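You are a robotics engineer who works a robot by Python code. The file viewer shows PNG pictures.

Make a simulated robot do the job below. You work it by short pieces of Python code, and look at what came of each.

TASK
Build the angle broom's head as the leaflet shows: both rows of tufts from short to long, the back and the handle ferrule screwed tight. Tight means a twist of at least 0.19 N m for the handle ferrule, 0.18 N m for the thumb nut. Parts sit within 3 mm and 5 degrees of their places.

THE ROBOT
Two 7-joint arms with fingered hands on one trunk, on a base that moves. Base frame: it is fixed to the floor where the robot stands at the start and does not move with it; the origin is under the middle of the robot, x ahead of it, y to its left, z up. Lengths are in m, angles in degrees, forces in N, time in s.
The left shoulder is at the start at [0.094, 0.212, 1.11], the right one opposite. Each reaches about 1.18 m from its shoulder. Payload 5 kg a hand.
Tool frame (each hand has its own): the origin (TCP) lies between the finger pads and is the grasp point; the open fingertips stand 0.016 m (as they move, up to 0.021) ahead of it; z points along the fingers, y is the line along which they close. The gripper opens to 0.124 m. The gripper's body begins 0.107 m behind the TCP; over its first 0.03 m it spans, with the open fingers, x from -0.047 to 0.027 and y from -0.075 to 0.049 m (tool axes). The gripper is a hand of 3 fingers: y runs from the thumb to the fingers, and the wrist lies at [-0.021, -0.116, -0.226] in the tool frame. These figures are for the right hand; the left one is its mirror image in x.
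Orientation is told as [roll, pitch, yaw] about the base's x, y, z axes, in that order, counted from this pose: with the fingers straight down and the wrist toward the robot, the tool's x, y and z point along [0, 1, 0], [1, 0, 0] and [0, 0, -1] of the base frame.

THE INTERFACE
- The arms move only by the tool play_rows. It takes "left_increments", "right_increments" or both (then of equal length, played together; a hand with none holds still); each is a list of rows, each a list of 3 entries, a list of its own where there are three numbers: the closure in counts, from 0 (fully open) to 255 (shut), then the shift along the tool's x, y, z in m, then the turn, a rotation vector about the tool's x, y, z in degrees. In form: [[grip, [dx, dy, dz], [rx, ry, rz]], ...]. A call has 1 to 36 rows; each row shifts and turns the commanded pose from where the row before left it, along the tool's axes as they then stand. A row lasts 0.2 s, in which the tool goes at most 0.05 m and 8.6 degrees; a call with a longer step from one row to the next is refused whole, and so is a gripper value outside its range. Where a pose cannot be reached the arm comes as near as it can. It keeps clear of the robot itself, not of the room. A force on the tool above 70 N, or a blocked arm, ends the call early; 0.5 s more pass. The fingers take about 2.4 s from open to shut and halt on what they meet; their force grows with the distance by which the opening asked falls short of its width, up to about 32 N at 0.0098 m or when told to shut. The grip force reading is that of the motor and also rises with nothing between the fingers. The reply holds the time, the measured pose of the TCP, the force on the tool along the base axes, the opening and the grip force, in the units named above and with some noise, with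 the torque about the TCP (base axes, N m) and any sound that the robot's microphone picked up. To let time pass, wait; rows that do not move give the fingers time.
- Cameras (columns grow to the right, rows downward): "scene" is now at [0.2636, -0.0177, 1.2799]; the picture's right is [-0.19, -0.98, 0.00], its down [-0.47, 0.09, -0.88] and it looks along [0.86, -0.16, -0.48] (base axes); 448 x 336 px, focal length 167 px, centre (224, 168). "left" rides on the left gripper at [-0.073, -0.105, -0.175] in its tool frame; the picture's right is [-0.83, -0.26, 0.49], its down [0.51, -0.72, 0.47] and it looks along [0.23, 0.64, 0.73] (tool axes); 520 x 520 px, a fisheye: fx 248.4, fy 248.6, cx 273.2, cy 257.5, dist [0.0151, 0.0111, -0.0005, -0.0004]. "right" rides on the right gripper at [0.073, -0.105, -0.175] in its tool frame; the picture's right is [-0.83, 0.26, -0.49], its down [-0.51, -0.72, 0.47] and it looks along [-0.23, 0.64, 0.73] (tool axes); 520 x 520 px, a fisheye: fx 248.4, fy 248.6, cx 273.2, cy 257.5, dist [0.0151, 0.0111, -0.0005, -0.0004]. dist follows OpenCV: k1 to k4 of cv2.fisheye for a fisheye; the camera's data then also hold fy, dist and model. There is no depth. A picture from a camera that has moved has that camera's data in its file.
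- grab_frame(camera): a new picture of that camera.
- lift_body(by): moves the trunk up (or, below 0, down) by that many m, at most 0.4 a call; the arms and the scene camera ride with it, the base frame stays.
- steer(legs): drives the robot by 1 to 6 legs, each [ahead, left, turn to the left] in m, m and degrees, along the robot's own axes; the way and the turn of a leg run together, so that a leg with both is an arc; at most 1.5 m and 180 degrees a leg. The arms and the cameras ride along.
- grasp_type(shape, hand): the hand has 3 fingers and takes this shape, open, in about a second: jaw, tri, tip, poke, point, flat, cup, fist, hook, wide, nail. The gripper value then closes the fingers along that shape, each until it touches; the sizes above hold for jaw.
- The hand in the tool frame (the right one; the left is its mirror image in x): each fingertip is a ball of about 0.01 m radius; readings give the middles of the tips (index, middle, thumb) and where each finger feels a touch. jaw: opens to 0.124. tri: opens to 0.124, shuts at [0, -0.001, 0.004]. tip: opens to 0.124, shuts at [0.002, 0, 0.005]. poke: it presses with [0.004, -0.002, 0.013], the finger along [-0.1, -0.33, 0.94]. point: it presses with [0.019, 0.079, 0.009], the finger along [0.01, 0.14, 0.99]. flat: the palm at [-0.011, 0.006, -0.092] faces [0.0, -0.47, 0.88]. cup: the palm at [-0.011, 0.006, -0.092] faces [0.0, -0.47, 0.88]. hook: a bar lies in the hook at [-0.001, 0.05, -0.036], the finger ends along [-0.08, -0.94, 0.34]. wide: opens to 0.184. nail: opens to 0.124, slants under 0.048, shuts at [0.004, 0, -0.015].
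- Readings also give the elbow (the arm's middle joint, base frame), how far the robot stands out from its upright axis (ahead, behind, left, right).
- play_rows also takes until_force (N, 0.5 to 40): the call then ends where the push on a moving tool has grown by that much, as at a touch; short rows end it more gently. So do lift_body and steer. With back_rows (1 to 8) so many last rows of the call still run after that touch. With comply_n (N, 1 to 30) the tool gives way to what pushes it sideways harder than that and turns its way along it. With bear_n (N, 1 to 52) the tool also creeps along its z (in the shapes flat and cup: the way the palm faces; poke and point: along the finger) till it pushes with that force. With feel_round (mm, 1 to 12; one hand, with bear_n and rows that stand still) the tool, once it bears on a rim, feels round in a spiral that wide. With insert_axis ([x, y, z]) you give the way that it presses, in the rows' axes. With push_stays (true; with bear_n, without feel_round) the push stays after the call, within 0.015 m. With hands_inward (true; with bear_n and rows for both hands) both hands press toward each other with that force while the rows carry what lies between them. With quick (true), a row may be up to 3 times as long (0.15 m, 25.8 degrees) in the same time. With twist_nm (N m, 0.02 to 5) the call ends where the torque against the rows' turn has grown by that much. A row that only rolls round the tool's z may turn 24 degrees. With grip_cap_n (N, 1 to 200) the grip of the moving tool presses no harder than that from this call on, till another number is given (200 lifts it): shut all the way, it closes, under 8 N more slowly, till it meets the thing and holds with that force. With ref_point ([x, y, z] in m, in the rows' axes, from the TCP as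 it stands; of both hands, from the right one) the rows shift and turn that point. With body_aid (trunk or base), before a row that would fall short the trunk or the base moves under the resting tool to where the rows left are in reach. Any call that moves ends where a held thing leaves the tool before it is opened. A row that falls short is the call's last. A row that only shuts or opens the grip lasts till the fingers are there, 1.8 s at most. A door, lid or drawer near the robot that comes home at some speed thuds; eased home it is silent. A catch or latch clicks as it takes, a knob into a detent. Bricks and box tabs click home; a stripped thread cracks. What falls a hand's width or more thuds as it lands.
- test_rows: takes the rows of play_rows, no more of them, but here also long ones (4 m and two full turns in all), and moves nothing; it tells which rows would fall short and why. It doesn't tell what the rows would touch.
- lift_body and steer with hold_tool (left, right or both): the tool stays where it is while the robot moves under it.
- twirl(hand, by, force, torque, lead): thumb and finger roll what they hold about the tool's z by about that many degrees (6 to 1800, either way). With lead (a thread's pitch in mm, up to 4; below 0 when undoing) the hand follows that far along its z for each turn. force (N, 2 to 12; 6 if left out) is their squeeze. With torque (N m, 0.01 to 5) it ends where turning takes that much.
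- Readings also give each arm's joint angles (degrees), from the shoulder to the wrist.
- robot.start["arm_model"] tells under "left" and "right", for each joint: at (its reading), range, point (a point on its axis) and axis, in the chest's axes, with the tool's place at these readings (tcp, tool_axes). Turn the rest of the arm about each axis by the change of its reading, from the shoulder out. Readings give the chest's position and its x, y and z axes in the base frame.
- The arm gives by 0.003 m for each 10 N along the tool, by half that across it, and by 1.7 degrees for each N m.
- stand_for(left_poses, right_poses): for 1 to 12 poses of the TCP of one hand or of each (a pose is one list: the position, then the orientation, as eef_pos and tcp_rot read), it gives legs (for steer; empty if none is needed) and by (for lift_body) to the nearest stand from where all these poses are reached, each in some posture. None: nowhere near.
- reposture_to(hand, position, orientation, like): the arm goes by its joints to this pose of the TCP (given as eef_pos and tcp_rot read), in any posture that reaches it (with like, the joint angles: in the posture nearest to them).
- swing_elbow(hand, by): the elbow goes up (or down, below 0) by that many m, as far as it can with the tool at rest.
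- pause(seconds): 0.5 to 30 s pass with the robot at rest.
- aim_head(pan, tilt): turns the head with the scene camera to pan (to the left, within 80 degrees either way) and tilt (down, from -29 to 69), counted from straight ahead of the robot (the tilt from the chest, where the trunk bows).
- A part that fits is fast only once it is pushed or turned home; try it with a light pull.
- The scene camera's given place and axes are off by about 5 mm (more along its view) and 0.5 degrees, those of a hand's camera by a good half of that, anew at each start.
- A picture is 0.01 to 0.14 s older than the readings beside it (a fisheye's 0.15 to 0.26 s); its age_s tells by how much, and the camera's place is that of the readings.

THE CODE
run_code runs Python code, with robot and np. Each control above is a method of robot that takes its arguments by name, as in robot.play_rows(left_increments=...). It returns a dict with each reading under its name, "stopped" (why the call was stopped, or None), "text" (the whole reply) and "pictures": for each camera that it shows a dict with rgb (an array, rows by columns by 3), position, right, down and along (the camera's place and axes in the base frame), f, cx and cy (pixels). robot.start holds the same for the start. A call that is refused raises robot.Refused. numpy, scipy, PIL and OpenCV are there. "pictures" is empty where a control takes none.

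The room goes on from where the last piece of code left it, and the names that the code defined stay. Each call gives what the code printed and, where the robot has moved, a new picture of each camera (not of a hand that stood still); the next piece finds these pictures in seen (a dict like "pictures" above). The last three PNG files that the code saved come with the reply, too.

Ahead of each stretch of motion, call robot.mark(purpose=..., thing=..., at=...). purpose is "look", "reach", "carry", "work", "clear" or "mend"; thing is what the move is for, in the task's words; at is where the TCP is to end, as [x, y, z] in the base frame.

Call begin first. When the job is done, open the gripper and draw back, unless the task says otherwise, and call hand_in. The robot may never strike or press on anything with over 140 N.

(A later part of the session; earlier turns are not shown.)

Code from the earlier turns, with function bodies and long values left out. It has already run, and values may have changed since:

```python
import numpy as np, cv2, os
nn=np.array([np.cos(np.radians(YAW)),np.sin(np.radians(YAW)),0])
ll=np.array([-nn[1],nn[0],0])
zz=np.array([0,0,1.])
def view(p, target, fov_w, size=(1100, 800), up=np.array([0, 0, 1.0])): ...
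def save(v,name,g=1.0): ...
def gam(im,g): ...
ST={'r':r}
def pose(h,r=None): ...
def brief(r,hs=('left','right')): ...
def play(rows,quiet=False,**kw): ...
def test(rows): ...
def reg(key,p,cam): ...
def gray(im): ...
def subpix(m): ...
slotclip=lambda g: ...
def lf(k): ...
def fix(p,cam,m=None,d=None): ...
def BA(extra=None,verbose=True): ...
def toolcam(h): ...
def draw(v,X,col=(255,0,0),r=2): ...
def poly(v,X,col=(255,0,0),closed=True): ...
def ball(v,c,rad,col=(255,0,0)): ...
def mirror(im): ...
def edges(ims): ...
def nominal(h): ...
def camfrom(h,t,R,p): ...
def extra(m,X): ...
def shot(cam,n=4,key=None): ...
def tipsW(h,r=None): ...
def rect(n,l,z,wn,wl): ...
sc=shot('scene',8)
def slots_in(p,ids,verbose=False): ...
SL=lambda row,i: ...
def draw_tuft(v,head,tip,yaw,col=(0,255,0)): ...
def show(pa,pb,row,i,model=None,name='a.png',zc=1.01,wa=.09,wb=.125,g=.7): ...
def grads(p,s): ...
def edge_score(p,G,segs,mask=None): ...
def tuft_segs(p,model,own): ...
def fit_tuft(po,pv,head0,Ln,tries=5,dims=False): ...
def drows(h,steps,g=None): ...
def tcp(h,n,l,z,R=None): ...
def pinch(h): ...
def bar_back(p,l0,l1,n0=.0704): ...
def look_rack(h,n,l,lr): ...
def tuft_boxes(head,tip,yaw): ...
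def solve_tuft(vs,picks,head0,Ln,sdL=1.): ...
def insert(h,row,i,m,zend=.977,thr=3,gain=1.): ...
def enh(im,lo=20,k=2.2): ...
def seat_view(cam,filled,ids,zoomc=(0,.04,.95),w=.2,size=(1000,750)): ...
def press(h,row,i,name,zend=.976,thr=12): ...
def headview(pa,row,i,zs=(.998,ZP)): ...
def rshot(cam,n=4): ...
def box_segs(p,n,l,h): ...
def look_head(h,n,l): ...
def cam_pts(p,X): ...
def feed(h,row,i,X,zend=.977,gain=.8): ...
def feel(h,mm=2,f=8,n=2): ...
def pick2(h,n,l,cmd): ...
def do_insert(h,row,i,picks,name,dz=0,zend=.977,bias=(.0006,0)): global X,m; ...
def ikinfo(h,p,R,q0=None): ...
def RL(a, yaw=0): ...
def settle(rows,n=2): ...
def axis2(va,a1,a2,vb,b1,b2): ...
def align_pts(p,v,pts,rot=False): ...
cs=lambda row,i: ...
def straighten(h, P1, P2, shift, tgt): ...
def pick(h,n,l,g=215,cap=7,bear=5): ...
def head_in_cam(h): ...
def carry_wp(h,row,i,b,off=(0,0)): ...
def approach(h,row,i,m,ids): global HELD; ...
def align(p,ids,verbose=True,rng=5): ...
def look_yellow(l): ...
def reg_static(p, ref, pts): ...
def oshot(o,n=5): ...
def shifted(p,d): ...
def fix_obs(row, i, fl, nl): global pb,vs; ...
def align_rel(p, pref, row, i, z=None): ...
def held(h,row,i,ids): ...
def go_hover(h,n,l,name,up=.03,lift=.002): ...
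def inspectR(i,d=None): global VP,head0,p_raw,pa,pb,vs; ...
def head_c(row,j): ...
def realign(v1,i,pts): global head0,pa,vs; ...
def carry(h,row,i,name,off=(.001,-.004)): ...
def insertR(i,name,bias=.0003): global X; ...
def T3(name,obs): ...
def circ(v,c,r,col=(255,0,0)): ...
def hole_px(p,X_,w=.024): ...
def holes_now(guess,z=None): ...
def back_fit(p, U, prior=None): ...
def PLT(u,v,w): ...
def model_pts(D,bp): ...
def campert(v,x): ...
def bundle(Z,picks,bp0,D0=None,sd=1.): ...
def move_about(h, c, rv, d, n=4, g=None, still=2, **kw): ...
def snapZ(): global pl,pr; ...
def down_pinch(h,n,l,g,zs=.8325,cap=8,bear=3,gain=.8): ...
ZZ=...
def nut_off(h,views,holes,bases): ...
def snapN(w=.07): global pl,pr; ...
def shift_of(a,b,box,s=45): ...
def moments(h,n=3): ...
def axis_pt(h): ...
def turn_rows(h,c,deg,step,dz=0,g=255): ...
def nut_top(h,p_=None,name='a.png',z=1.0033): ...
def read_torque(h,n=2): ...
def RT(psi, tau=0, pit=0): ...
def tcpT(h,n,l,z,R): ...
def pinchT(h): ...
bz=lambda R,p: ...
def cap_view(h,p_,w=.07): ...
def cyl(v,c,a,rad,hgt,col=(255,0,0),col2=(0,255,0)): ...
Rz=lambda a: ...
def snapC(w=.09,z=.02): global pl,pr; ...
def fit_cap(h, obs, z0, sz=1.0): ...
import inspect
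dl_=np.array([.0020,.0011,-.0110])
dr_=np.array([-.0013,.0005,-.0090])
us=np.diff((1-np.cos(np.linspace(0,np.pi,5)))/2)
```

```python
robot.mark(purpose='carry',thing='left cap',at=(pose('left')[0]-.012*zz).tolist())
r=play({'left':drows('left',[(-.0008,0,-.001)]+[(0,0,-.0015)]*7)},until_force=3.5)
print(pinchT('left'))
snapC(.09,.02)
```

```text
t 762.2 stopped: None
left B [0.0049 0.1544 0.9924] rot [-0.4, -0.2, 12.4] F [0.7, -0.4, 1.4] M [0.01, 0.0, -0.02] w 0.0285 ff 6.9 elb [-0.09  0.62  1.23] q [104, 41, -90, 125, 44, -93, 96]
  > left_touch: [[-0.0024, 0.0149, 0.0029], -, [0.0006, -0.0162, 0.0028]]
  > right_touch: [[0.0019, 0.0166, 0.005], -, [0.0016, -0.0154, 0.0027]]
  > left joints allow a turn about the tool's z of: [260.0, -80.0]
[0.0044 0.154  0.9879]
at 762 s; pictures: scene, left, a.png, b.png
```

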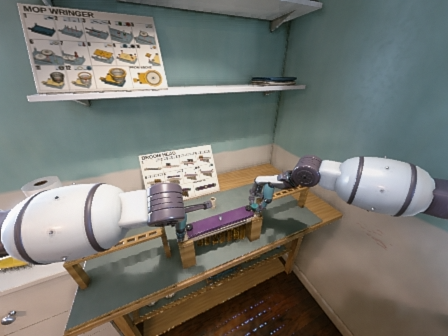

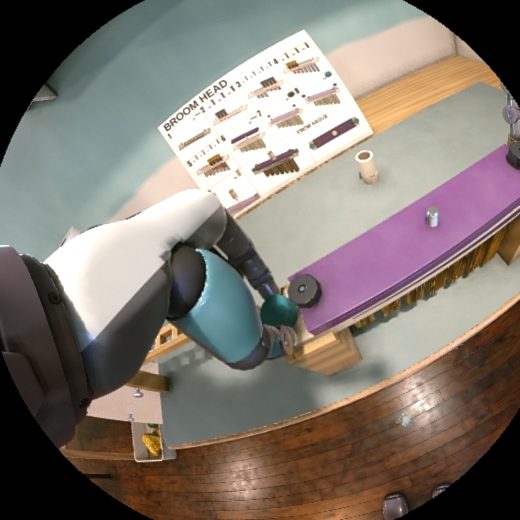

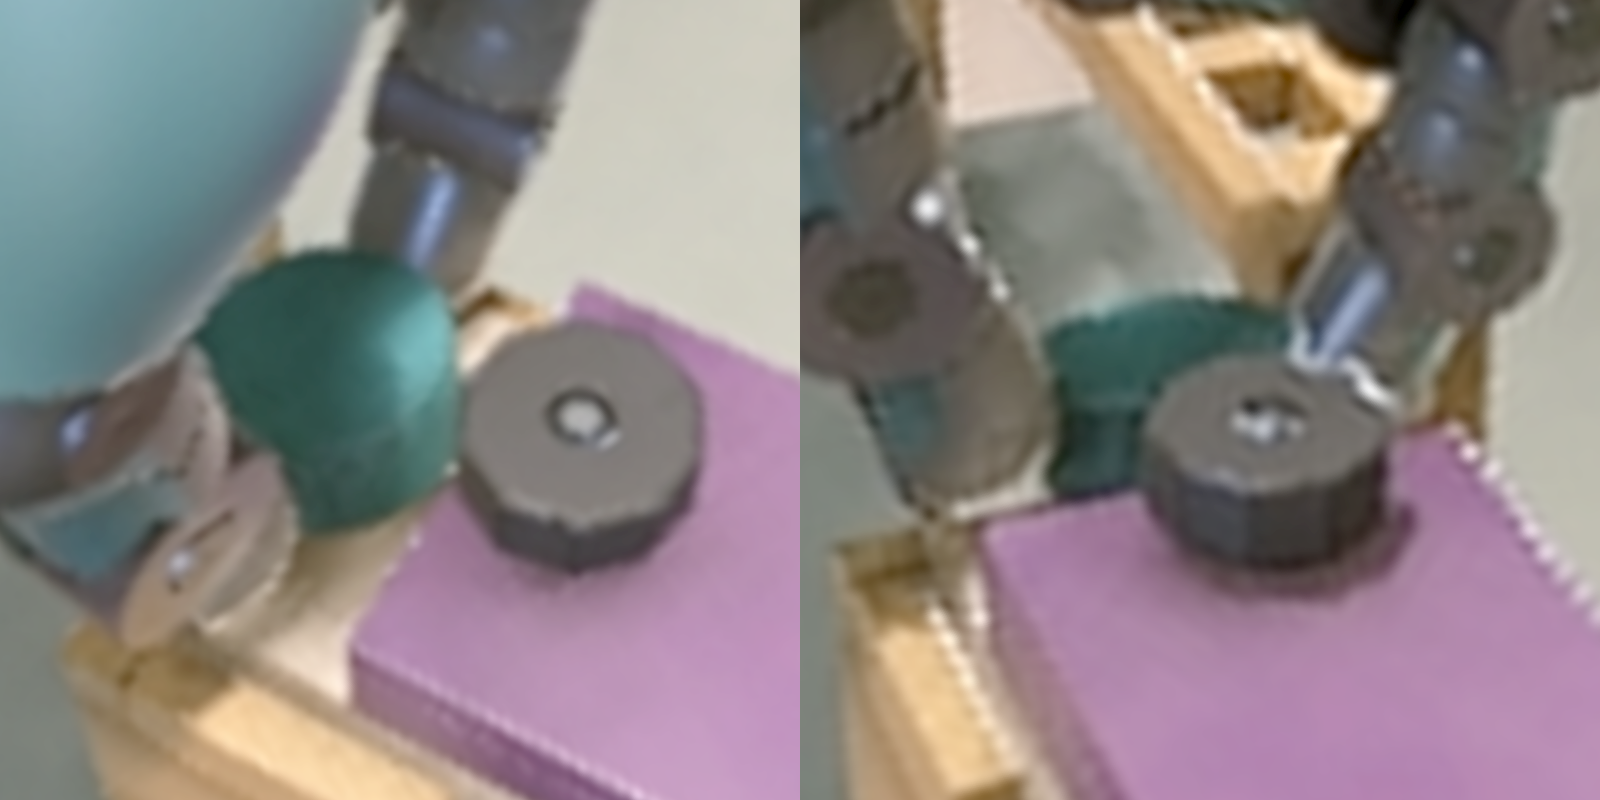

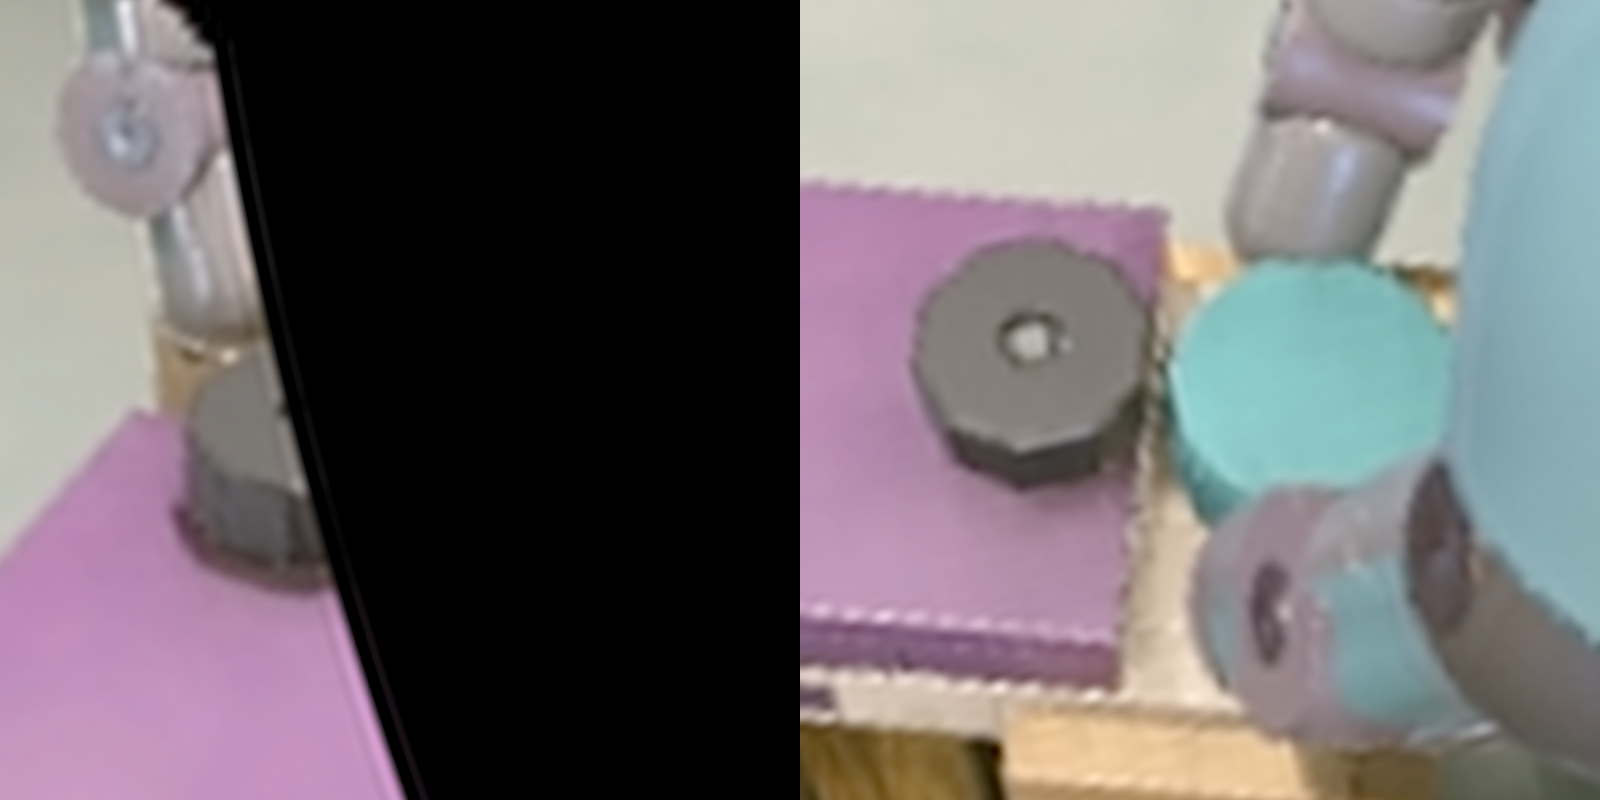

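```python
r=robot.pause(seconds=.5); ST['r']=r; brief(r); print(r['left_mean force'],r['right_mean force'],pinchT('left'),pinchT('right'))
snapC(.07,.02)
save(np.hstack([gam(ZZ['lL']['rgb'],.7),gam(ZZ['rL']['rgb'],.7)]),'a.png',1)
```

```text
t 762.7 stopped: None
left B [0.0049 0.1544 0.9923] rot [-0.4, -0.2, 12.4] F [-0.1, -1.2, 1.1] M [0.0, 0.02, -0.01] w 0.0285 ff 7.3 elb [-0.09  0.62  1.23] q [104, 41, -90, 125, 44, -93, 96]
right B [ 0.0008 -0.1556  1.0021] rot [21.6, -0.1, 12.6] F [0.0, 0.2, 1.0] M [0.03, 0.03, 0.0] w 0.0283 ff 7.0 elb [-0.51 -0.46  1.24] q [98, 68, -83, 112, 78, -44, 41]
  > left_touch: [[-0.0016, 0.0145, 0.0028], -, [-0.0003, -0.0163, 0.003]]
  > right_touch: [[0.0002, 0.0164, 0.005], -, [0.0012, -0.0159, 0.0029]]
[0.09, -1.02, 0.87] [0.32, -0.04, -0.14] [0.0044 0.154  0.9878] [-0.0002 -0.1535  0.9981]
at 763 s; pictures: scene, b.png, a.png
```

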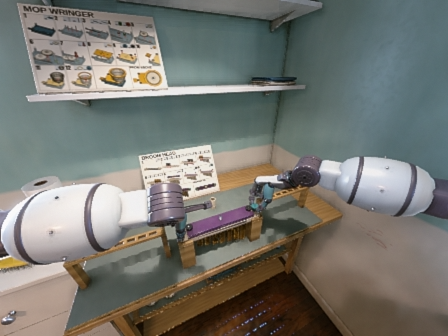

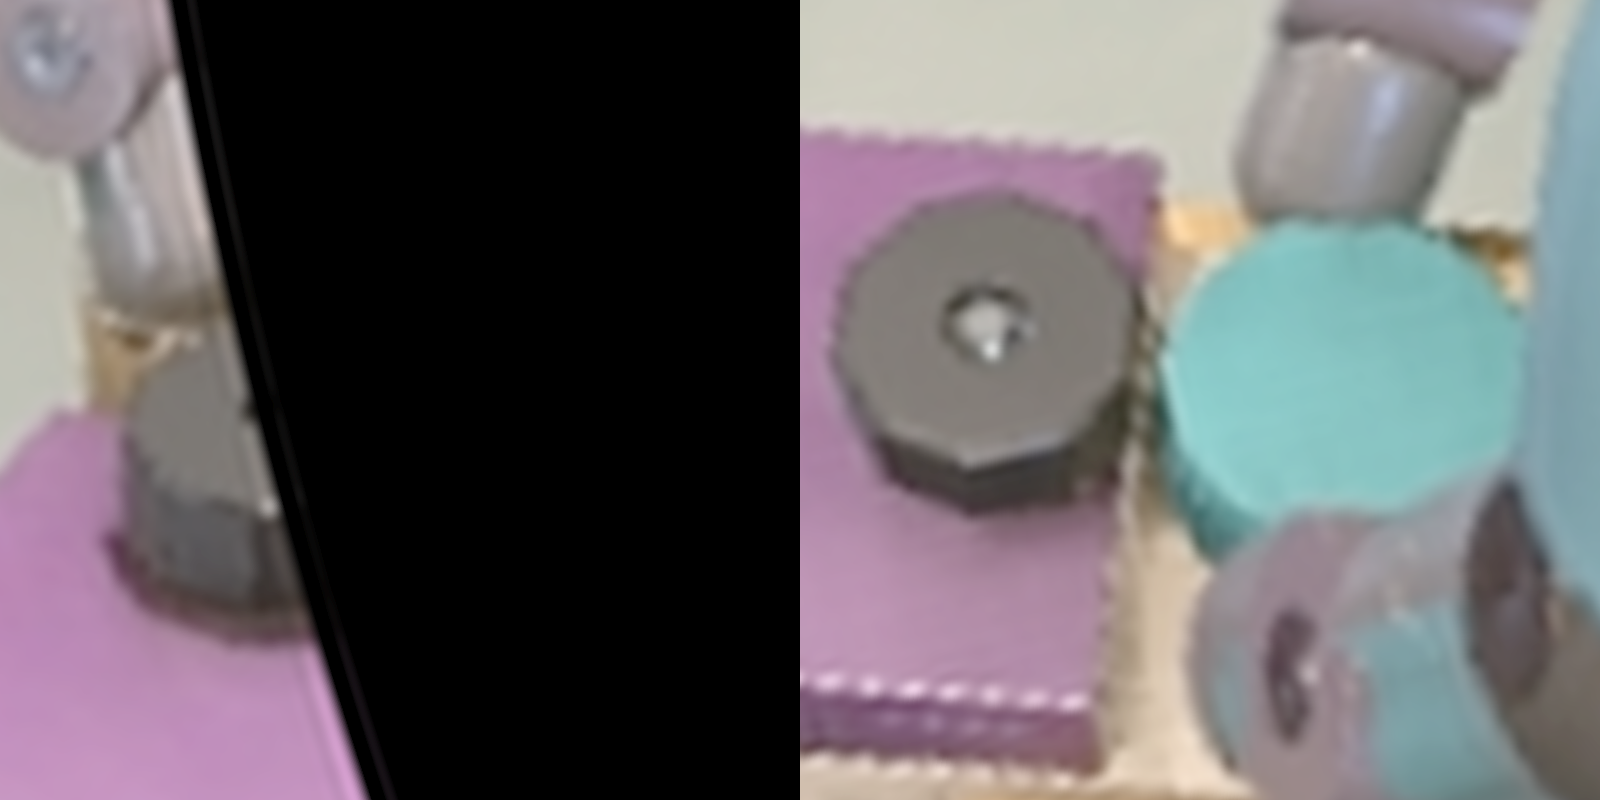

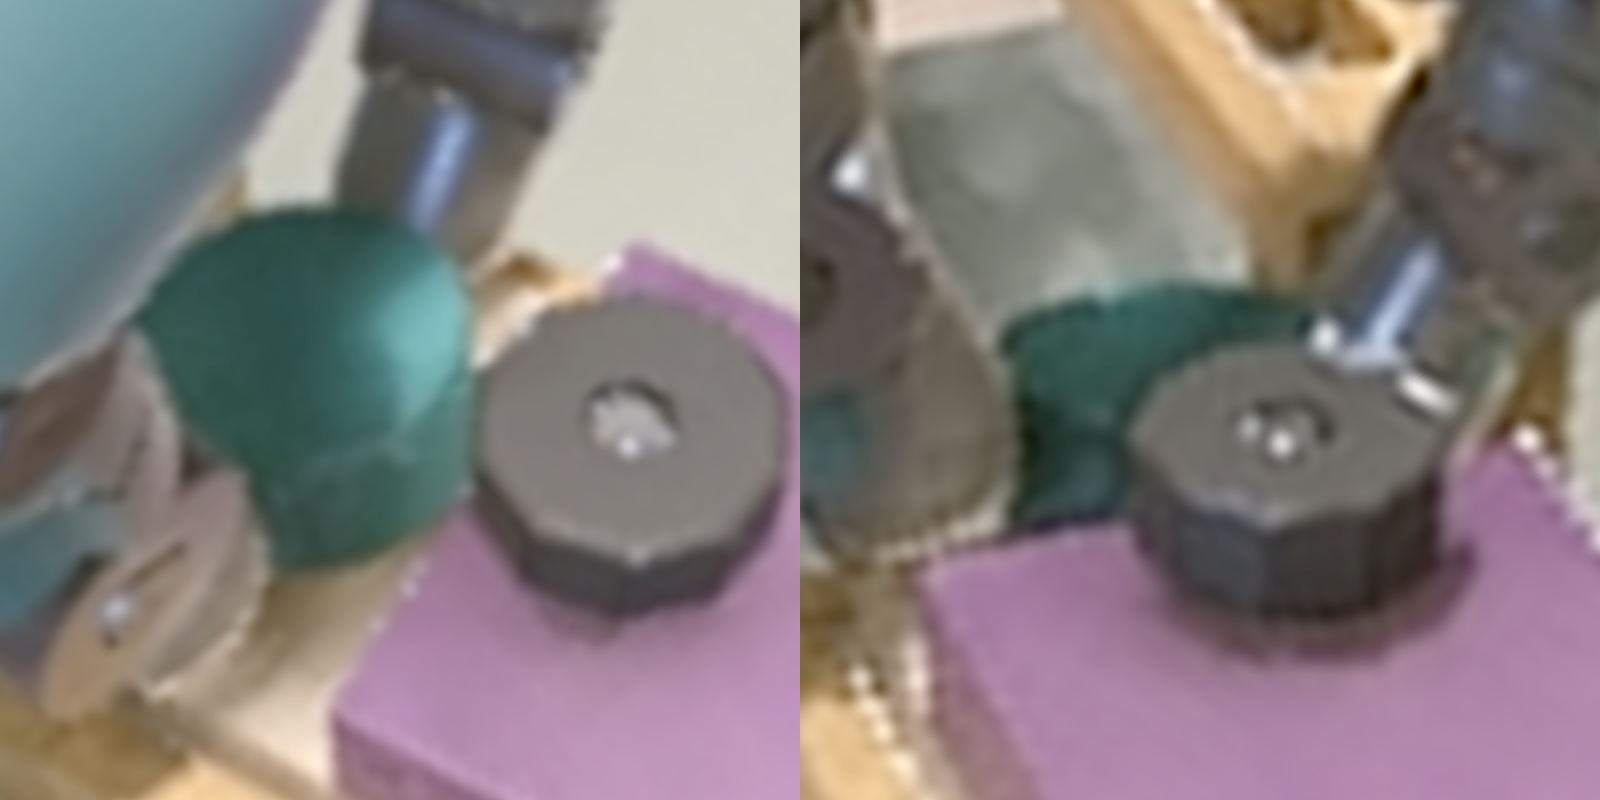

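```python
c,a,im=fit_cap('left',[(ZZ['lL'],(630,418),[(140,310),(200,240),(290,205),(380,215),(450,260),(472,330),(440,405),(400,440),(330,465)],[(290,570),(350,565),(420,540),(465,490)]),
 (ZZ['rL'],(485,425),[(205,345),(270,305),(380,282),(480,292),(215,385),(260,412),(320,415)],[])],.992,sz=2.)
save(im,'a.png',1)
```

```text
cam offset [ 1.5 -0.8  0. ]
 cam offset [-0.9 -2.7  0. ]
left res [ 1.2  0.7 -0.1 -2.  -1.3 -0.1  1.   1.5  0.5  1.   0.1  0.6 -1.2 -1.6 -1.9  0.8  0.9 -2.2  0.5 -1.6  0.1 -1.9 -0.2 -2.4  1.2]
 top minus pin [0.8 0.7] z 0.9921 tilt n,l [-9.3 -0.9] r,h 0.0153 0.0155 bottom minus pin [ 1.  -1.8 -6.3]
at 763 s; pictures: a.png
```

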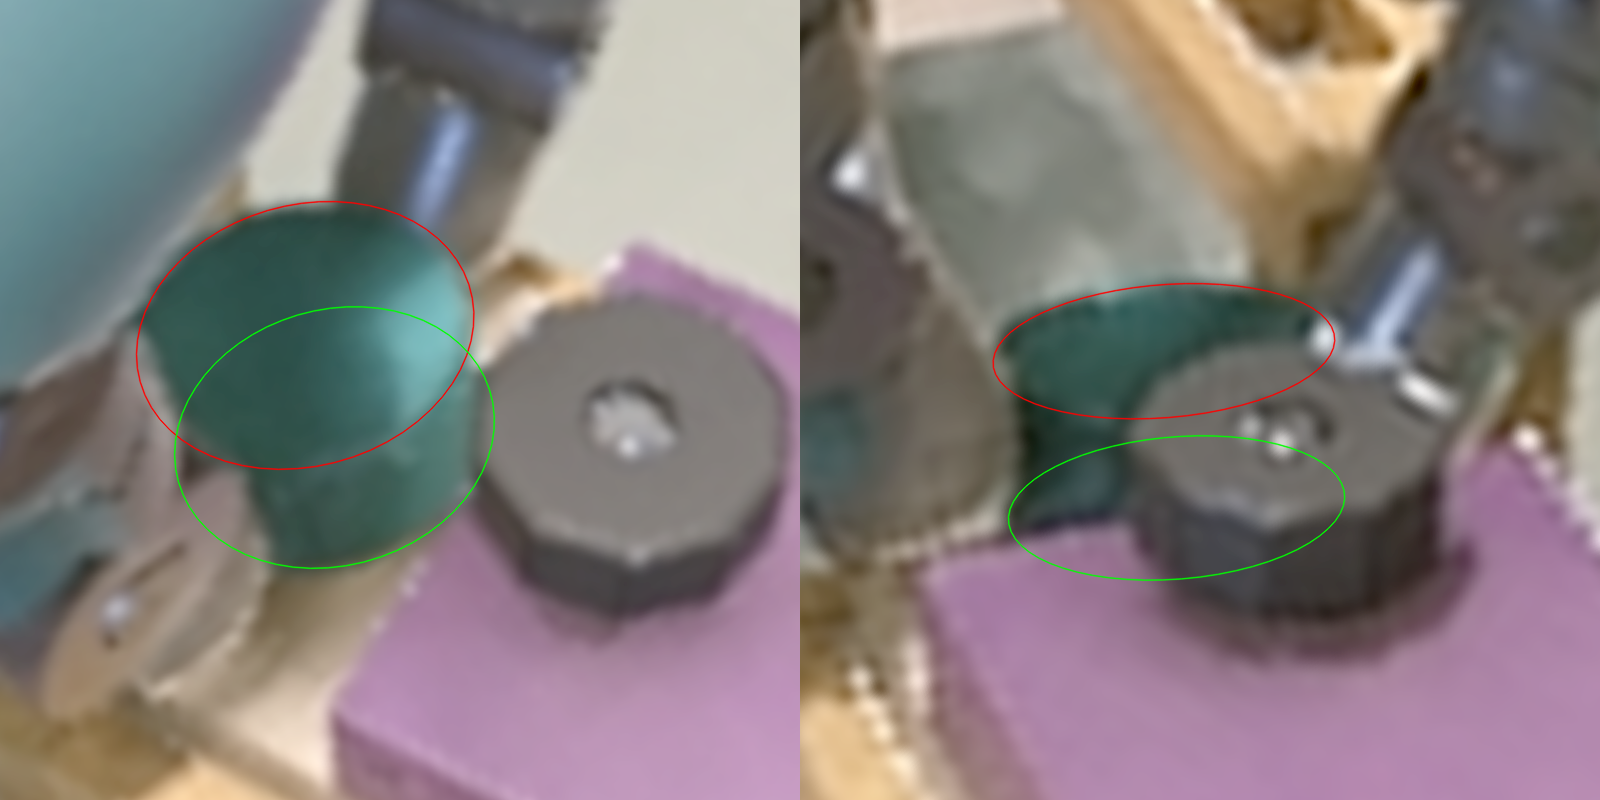

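```python
robot.mark(purpose='work',thing='left cap',at=(pose('left')[0]-.005*zz).tolist())
r=play({'left':settle(drows('left',[(-.0005,-.0009,-.0005),(-.0004,-.0009,-.001),(0,0,-.0012),(0,0,-.0012),(0,0,-.0012)]),2)},until_force=5)
print(pinchT('left'),r.get('left_mean force'))
snapC(.07,.02)
save(np.hstack([gam(ZZ['lL']['rgb'],.7),gam(ZZ['rL']['rgb'],.7)]),'a.png',1)
```

```text
t 764.5 stopped: stopped in row 6 (left hand): the force on the tool changed by as much as was asked; the commanded pose now lies on the row's line, as far along as the tool got
left B [0.0036 0.1541 0.9891] rot [-0.4, -0.3, 12.4] F [0.2, -0.8, -0.3] M [0.01, -0.02, 0.0] w 0.0285 ff 7.0 elb [-0.09  0.62  1.23] q [103, 41, -90, 125, 44, -93, 96]
  > left_touch: [[-0.002, 0.0155, 0.0037], -, [0.0003, -0.0167, 0.0017]]
  > right_touch: [[0.0007, 0.0161, 0.0044], -, [0.001, -0.0163, 0.0031]]
  > left joints allow a turn about the tool's z of: [260.0, -80.0]
  > stopped in row 6 (left hand): the force on the tool changed by as much as was asked; the commanded pose now lies on the row's line, as far along as the tool got
[0.0031 0.1538 0.9846] None
at 764 s; pictures: scene, left, b.png, a.png
```

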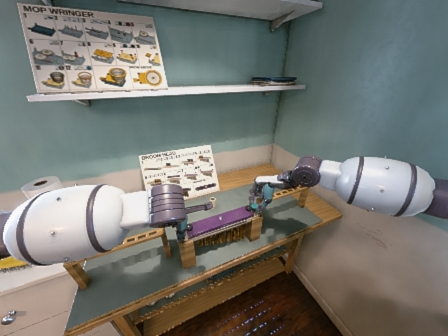

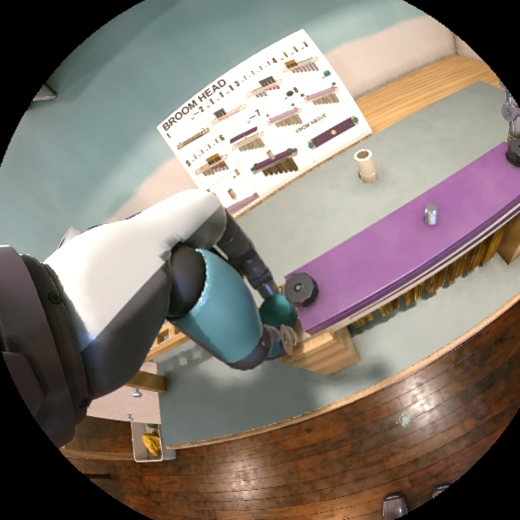

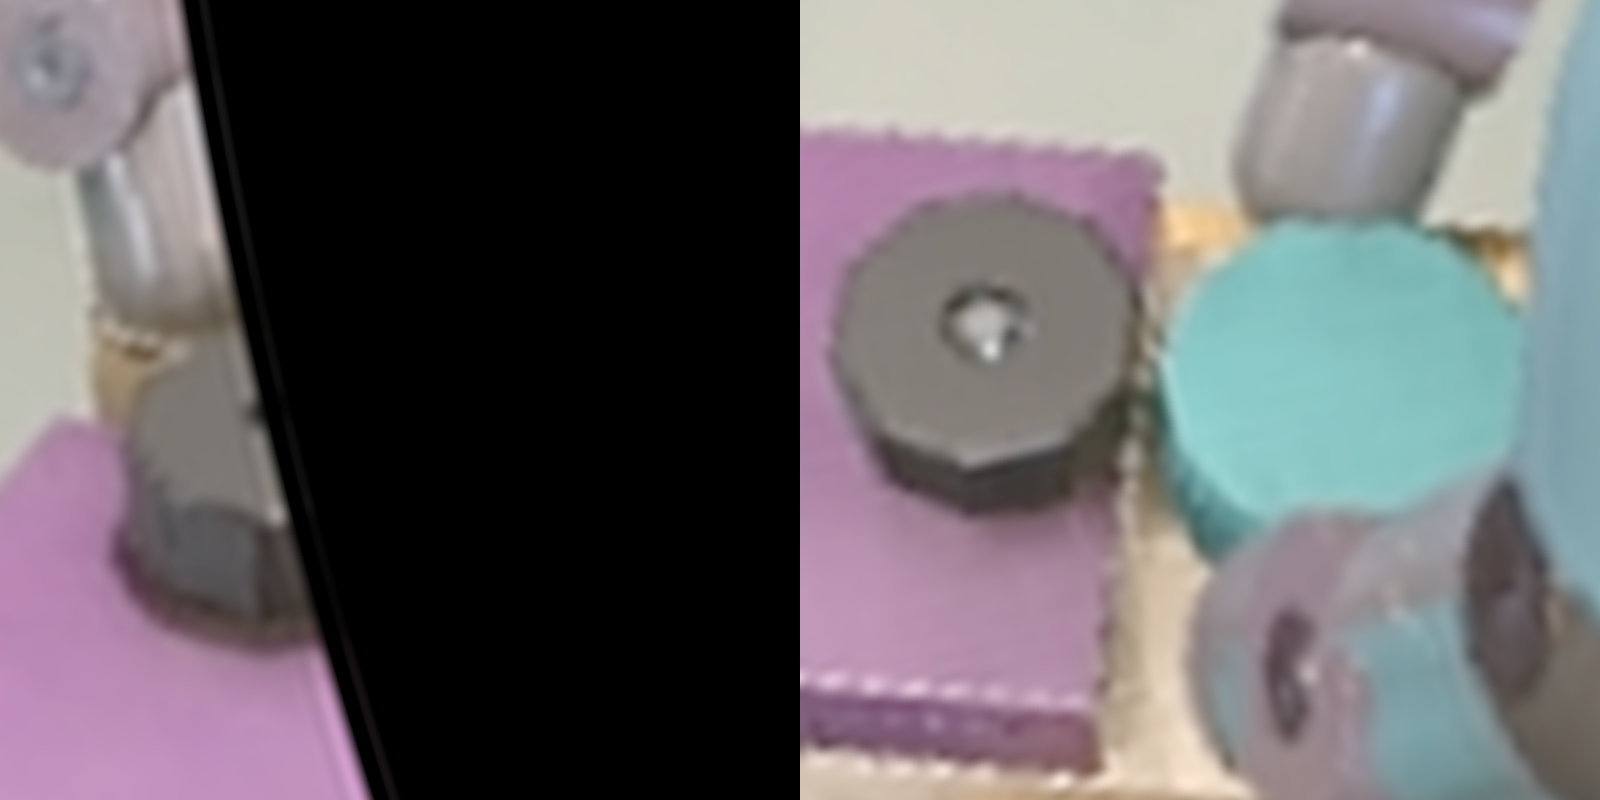

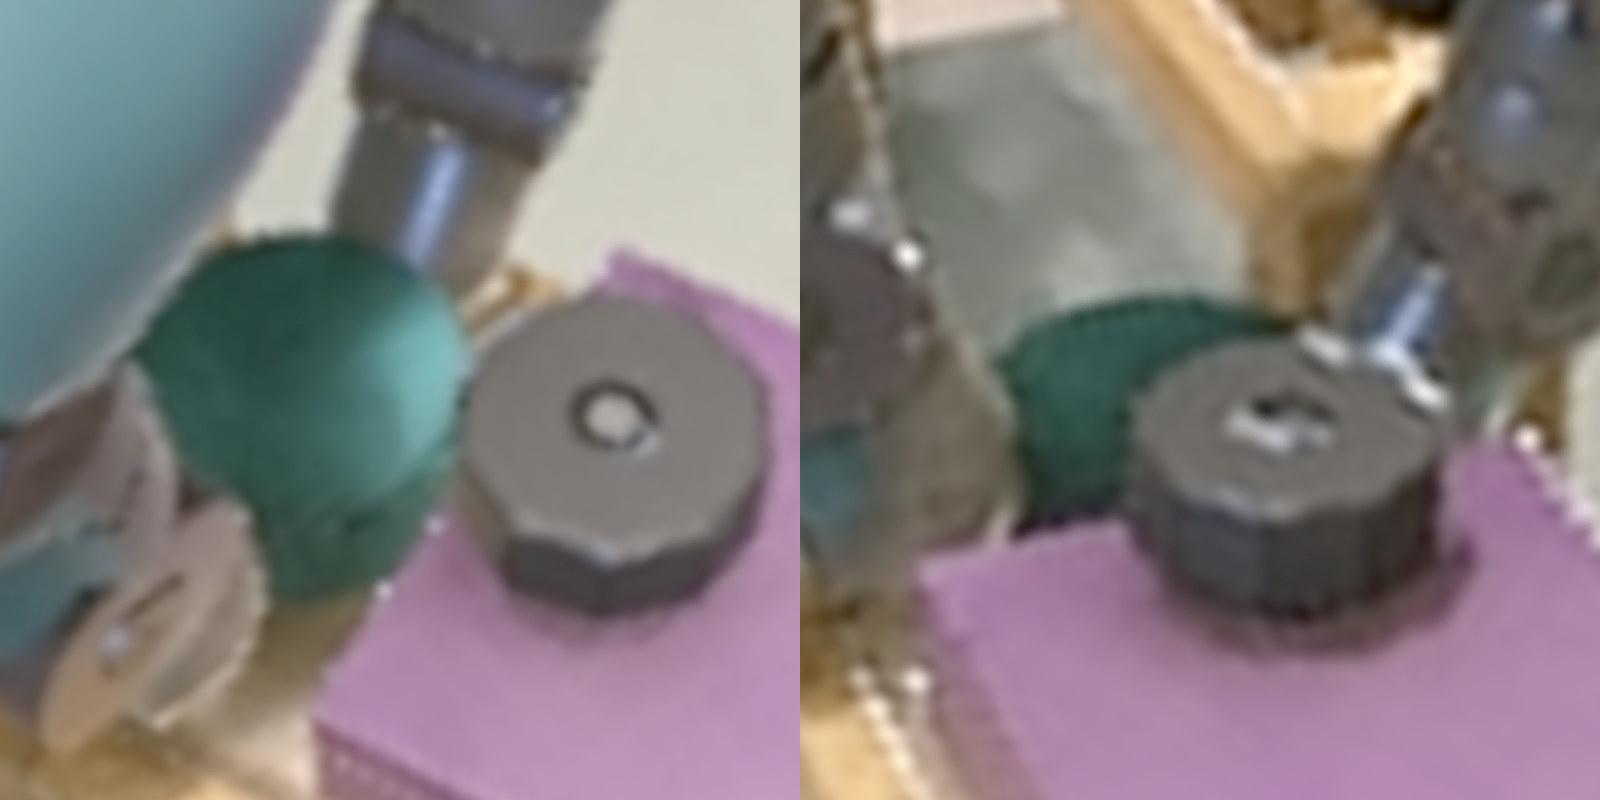

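```python
robot.mark(purpose='carry',thing='right cap',at=(pose('right')[0]-.012*zz).tolist())
r=play({'right':settle(drows('right',[(.0002,.0008,-.0003),(.0001,.0004,-.0008)]+[(0,0,-.0015)]*7),2)},until_force=4)
print(pinchT('right'),r.get('right_mean force'))
snapC(.07,.02)
save(np.hstack([gam(ZZ['lR']['rgb'],.8),gam(ZZ['rR']['rgb'],1.)]),'b.png',1)
```

```text
t 766.8 stopped: None
right B [ 0.0027 -0.1542  0.9915] rot [21.6, -0.1, 12.6] F [0.4, -1.6, 0.1] M [-0.01, 0.02, 0.0] w 0.0283 ff 7.1 elb [-0.51 -0.45  1.23] q [97, 68, -83, 112, 77, -44, 41]
  > left_touch: [[-0.0016, 0.0157, 0.0055], -, [0.0006, -0.0156, 0.0028]]
  > right_touch: [[0.0013, 0.0159, 0.0036], -, [0.0005, -0.0163, 0.0028]]
  > right joints allow a turn about the tool's z of: [140.0, -190.0]
[ 0.0017 -0.152   0.9875] [0.22, -0.65, 0.88]
at 767 s; pictures: scene, right, a.png, b.png
```

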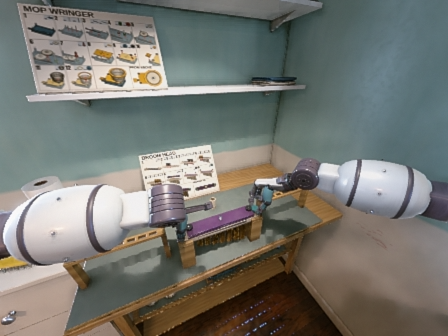

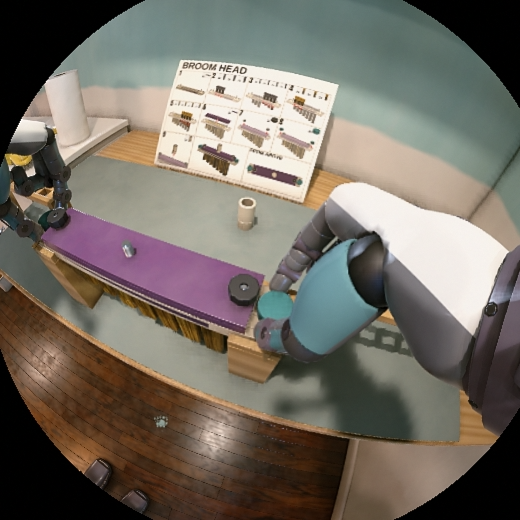

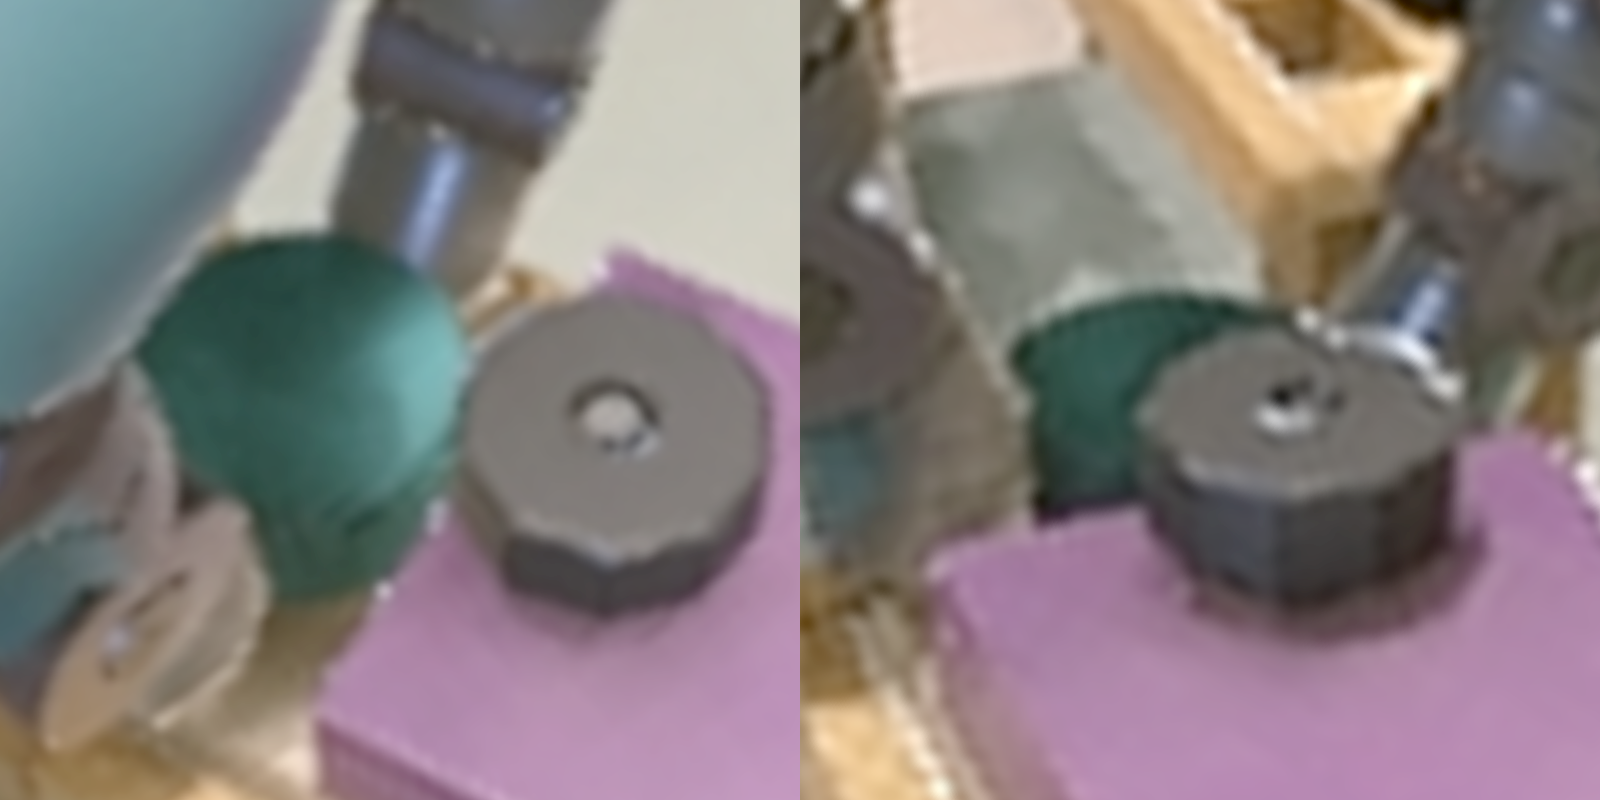

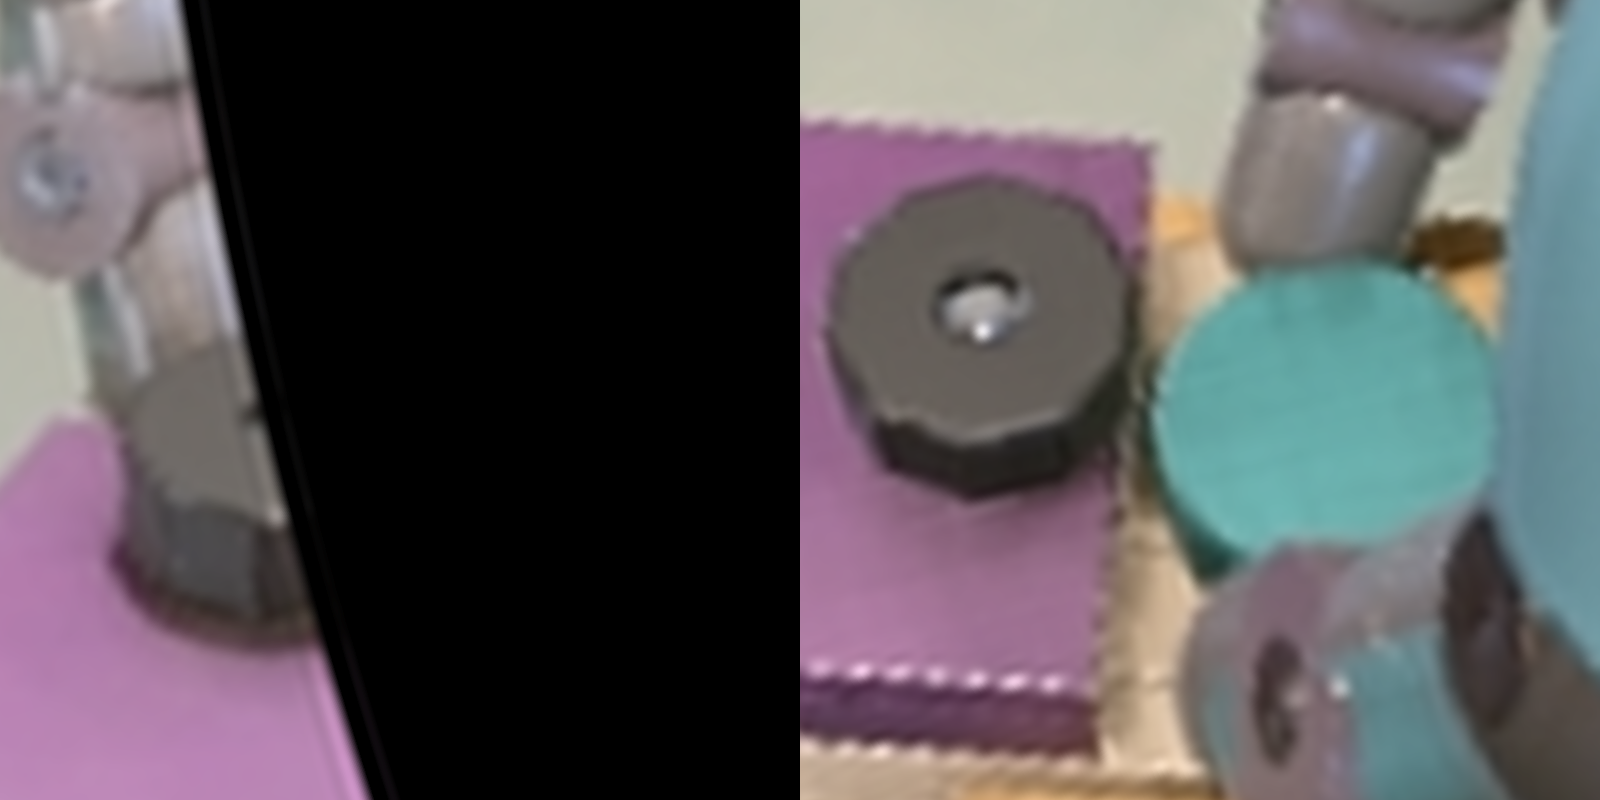

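```python
robot.mark(purpose='work',thing='right cap',at=(pose('right')[0]-.004*zz).tolist())
r=play({'right':settle(drows('right',[(-.0002,-.0005,-.0008),(0,-.0003,-.0012)]+[(0,0,-.0012)]*3),2)},until_force=5)
print(pinchT('right'),r.get('right_mean force'))
snapC(.07,.02)
save(np.hstack([gam(ZZ['lR']['rgb'],.8),gam(ZZ['rR']['rgb'],1.)]),'b.png',1)
```

```text
t 768.4 stopped: stopped in row 5 (right hand): the force on the tool changed by as much as was asked; the commanded pose now lies on the row's line, as far along as the tool got
right B [ 0.0029 -0.1542  0.9892] rot [21.6, -0.1, 12.6] F [2.2, 0.1, 0.6] M [0.03, -0.03, 0.01] w 0.0288 ff 7.3 elb [-0.51 -0.45  1.23] q [97, 68, -83, 111, 77, -43, 41]
  > left_touch: [[-0.0024, 0.016, 0.0045], -, [0.0001, -0.0156, 0.0023]]
  > right_touch: [[0.001, 0.016, 0.0047], -, [-0.0005, -0.0164, 0.0042]]
  > right joints allow a turn about the tool's z of: [140.0, -190.0]
  > heard: snap
  > stopped in row 5 (right hand): the force on the tool changed by as much as was asked; the commanded pose now lies on the row's line, as far along as the tool got
[ 0.0019 -0.1521  0.9852] None
at 768 s; pictures: scene, a.png, b.png
```

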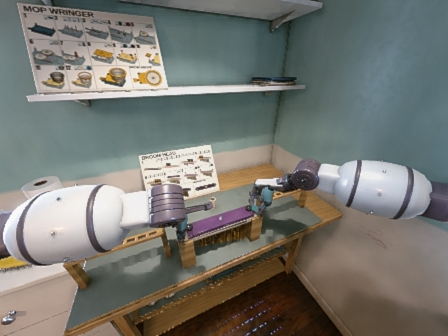

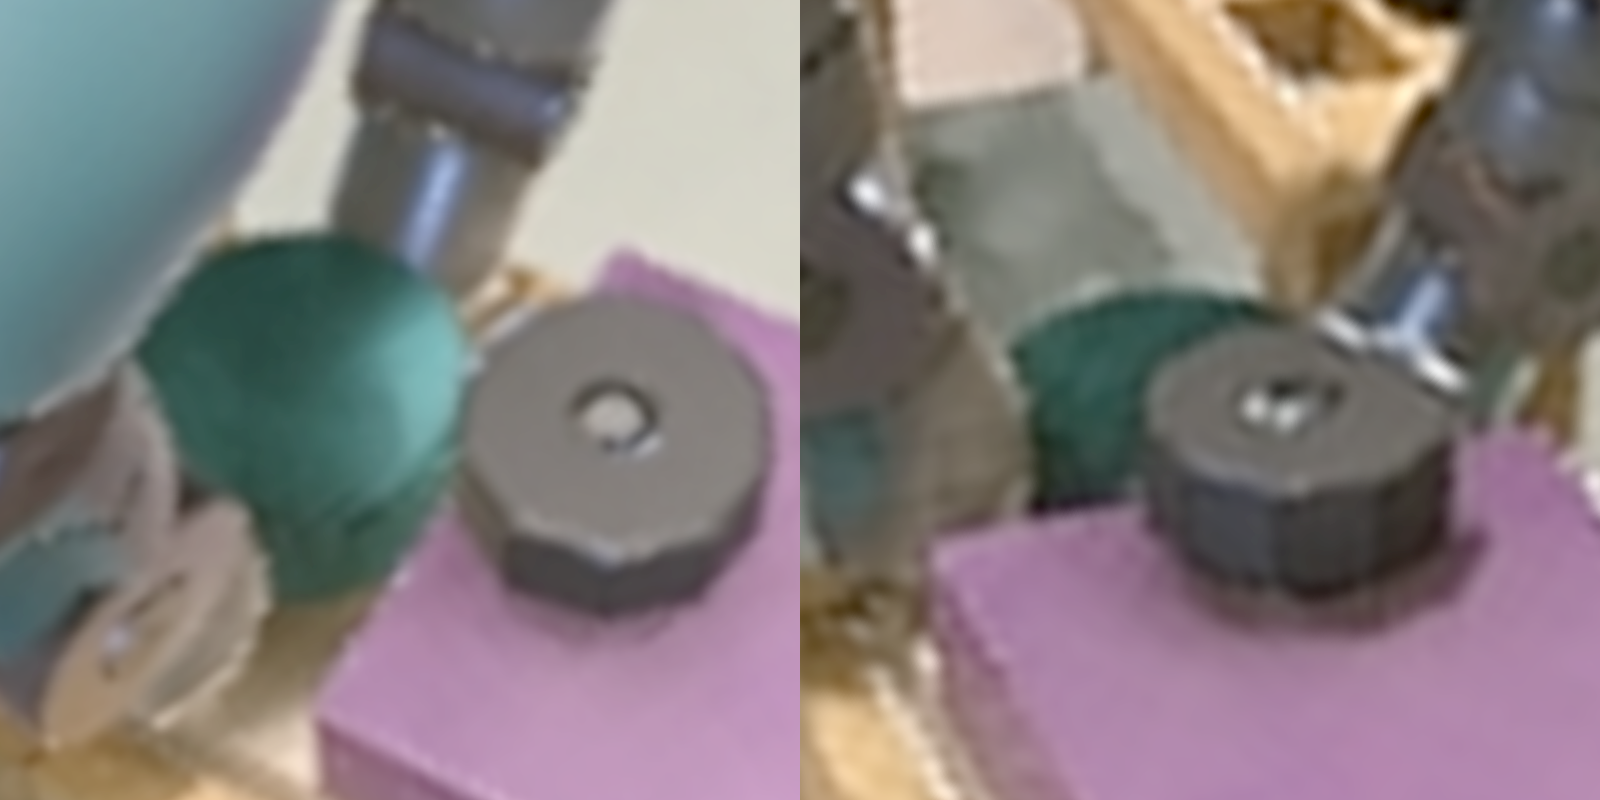

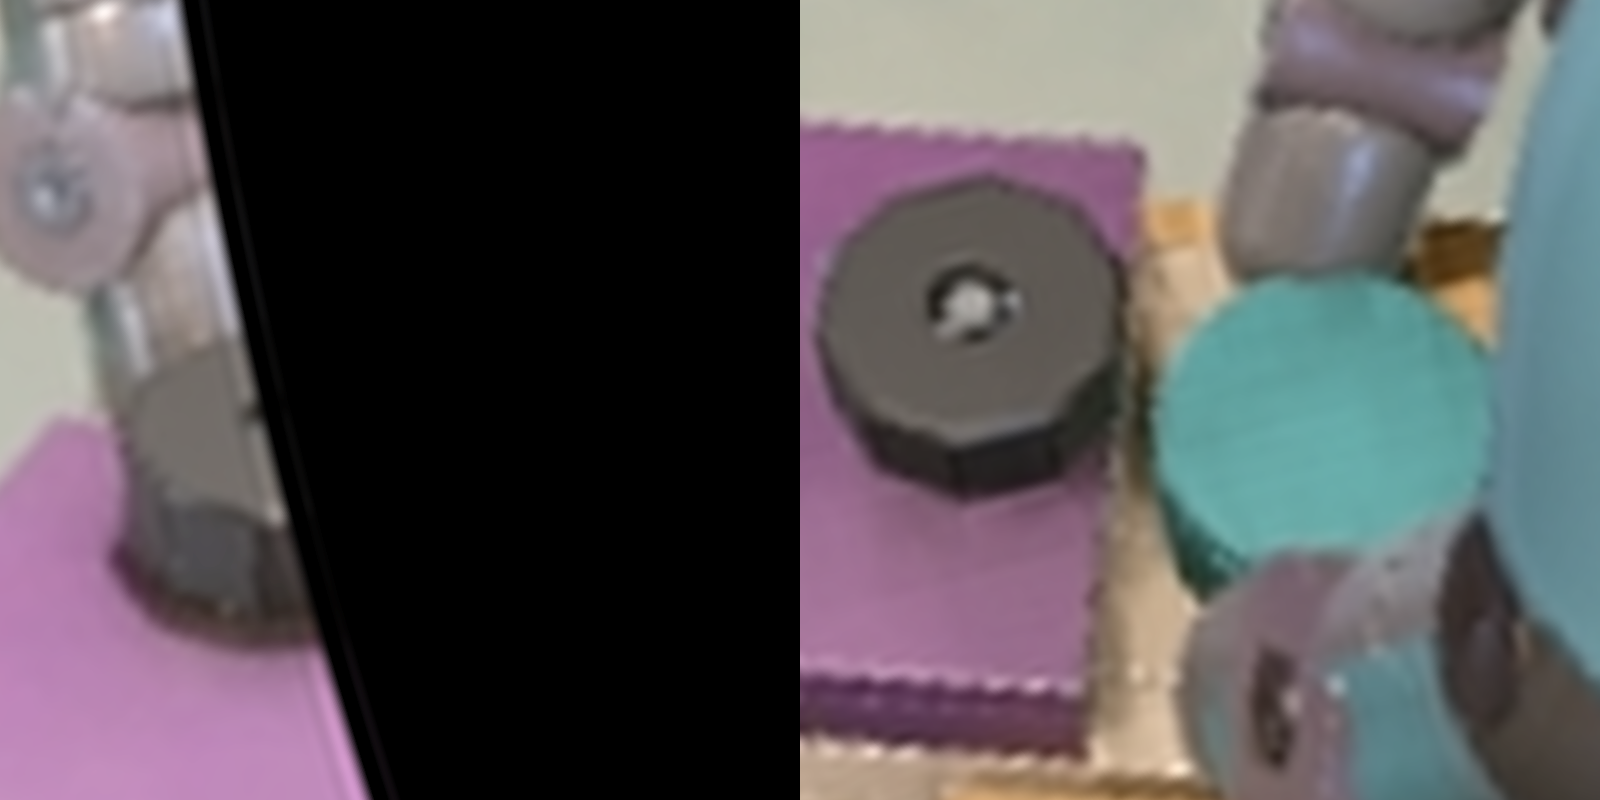

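```python
robot.mark(purpose='work',thing='left cap',at=(pose('left')[0]-.002*zz).tolist())
r=play({'left':settle(drows('left',[(0,-.0002,-.001)]+[(0,0,-.001)]*4),2)},until_force=9,grip_cap_n=9)
print(pinchT('left'),r.get('left_mean force'))
snapC(.07,.02)
save(np.hstack([gam(ZZ['lL']['rgb'],.7),gam(ZZ['rL']['rgb'],.7)]),'a.png',1)
```

```text
t 770.1 stopped: stopped in row 6 (left hand): the force on the tool changed by as much as was asked; the commanded pose now lies on the row's line, as far along as the tool got
left B [0.0037 0.1536 0.9892] rot [-0.5, -0.6, 12.4] F [0.4, 0.2, 0.9] M [0.0, -0.01, 0.02] w 0.0265 ff 9.2 elb [-0.09  0.62  1.22] q [103, 41, -90, 125, 43, -93, 96]
  > left_touch: [[-0.0021, 0.0155, 0.0049], -, [0.0005, -0.017, 0.0036]]
  > right_touch: [[0.0013, 0.0158, 0.0048], -, [0.0008, -0.0163, 0.0031]]
  > left joints allow a turn about the tool's z of: [260.0, -80.0]
  > stopped in row 6 (left hand): the force on the tool changed by as much as was asked; the commanded pose now lies on the row's line, as far along as the tool got
[0.0032 0.1533 0.9847] None
at 770 s; pictures: scene, b.png, a.png
```

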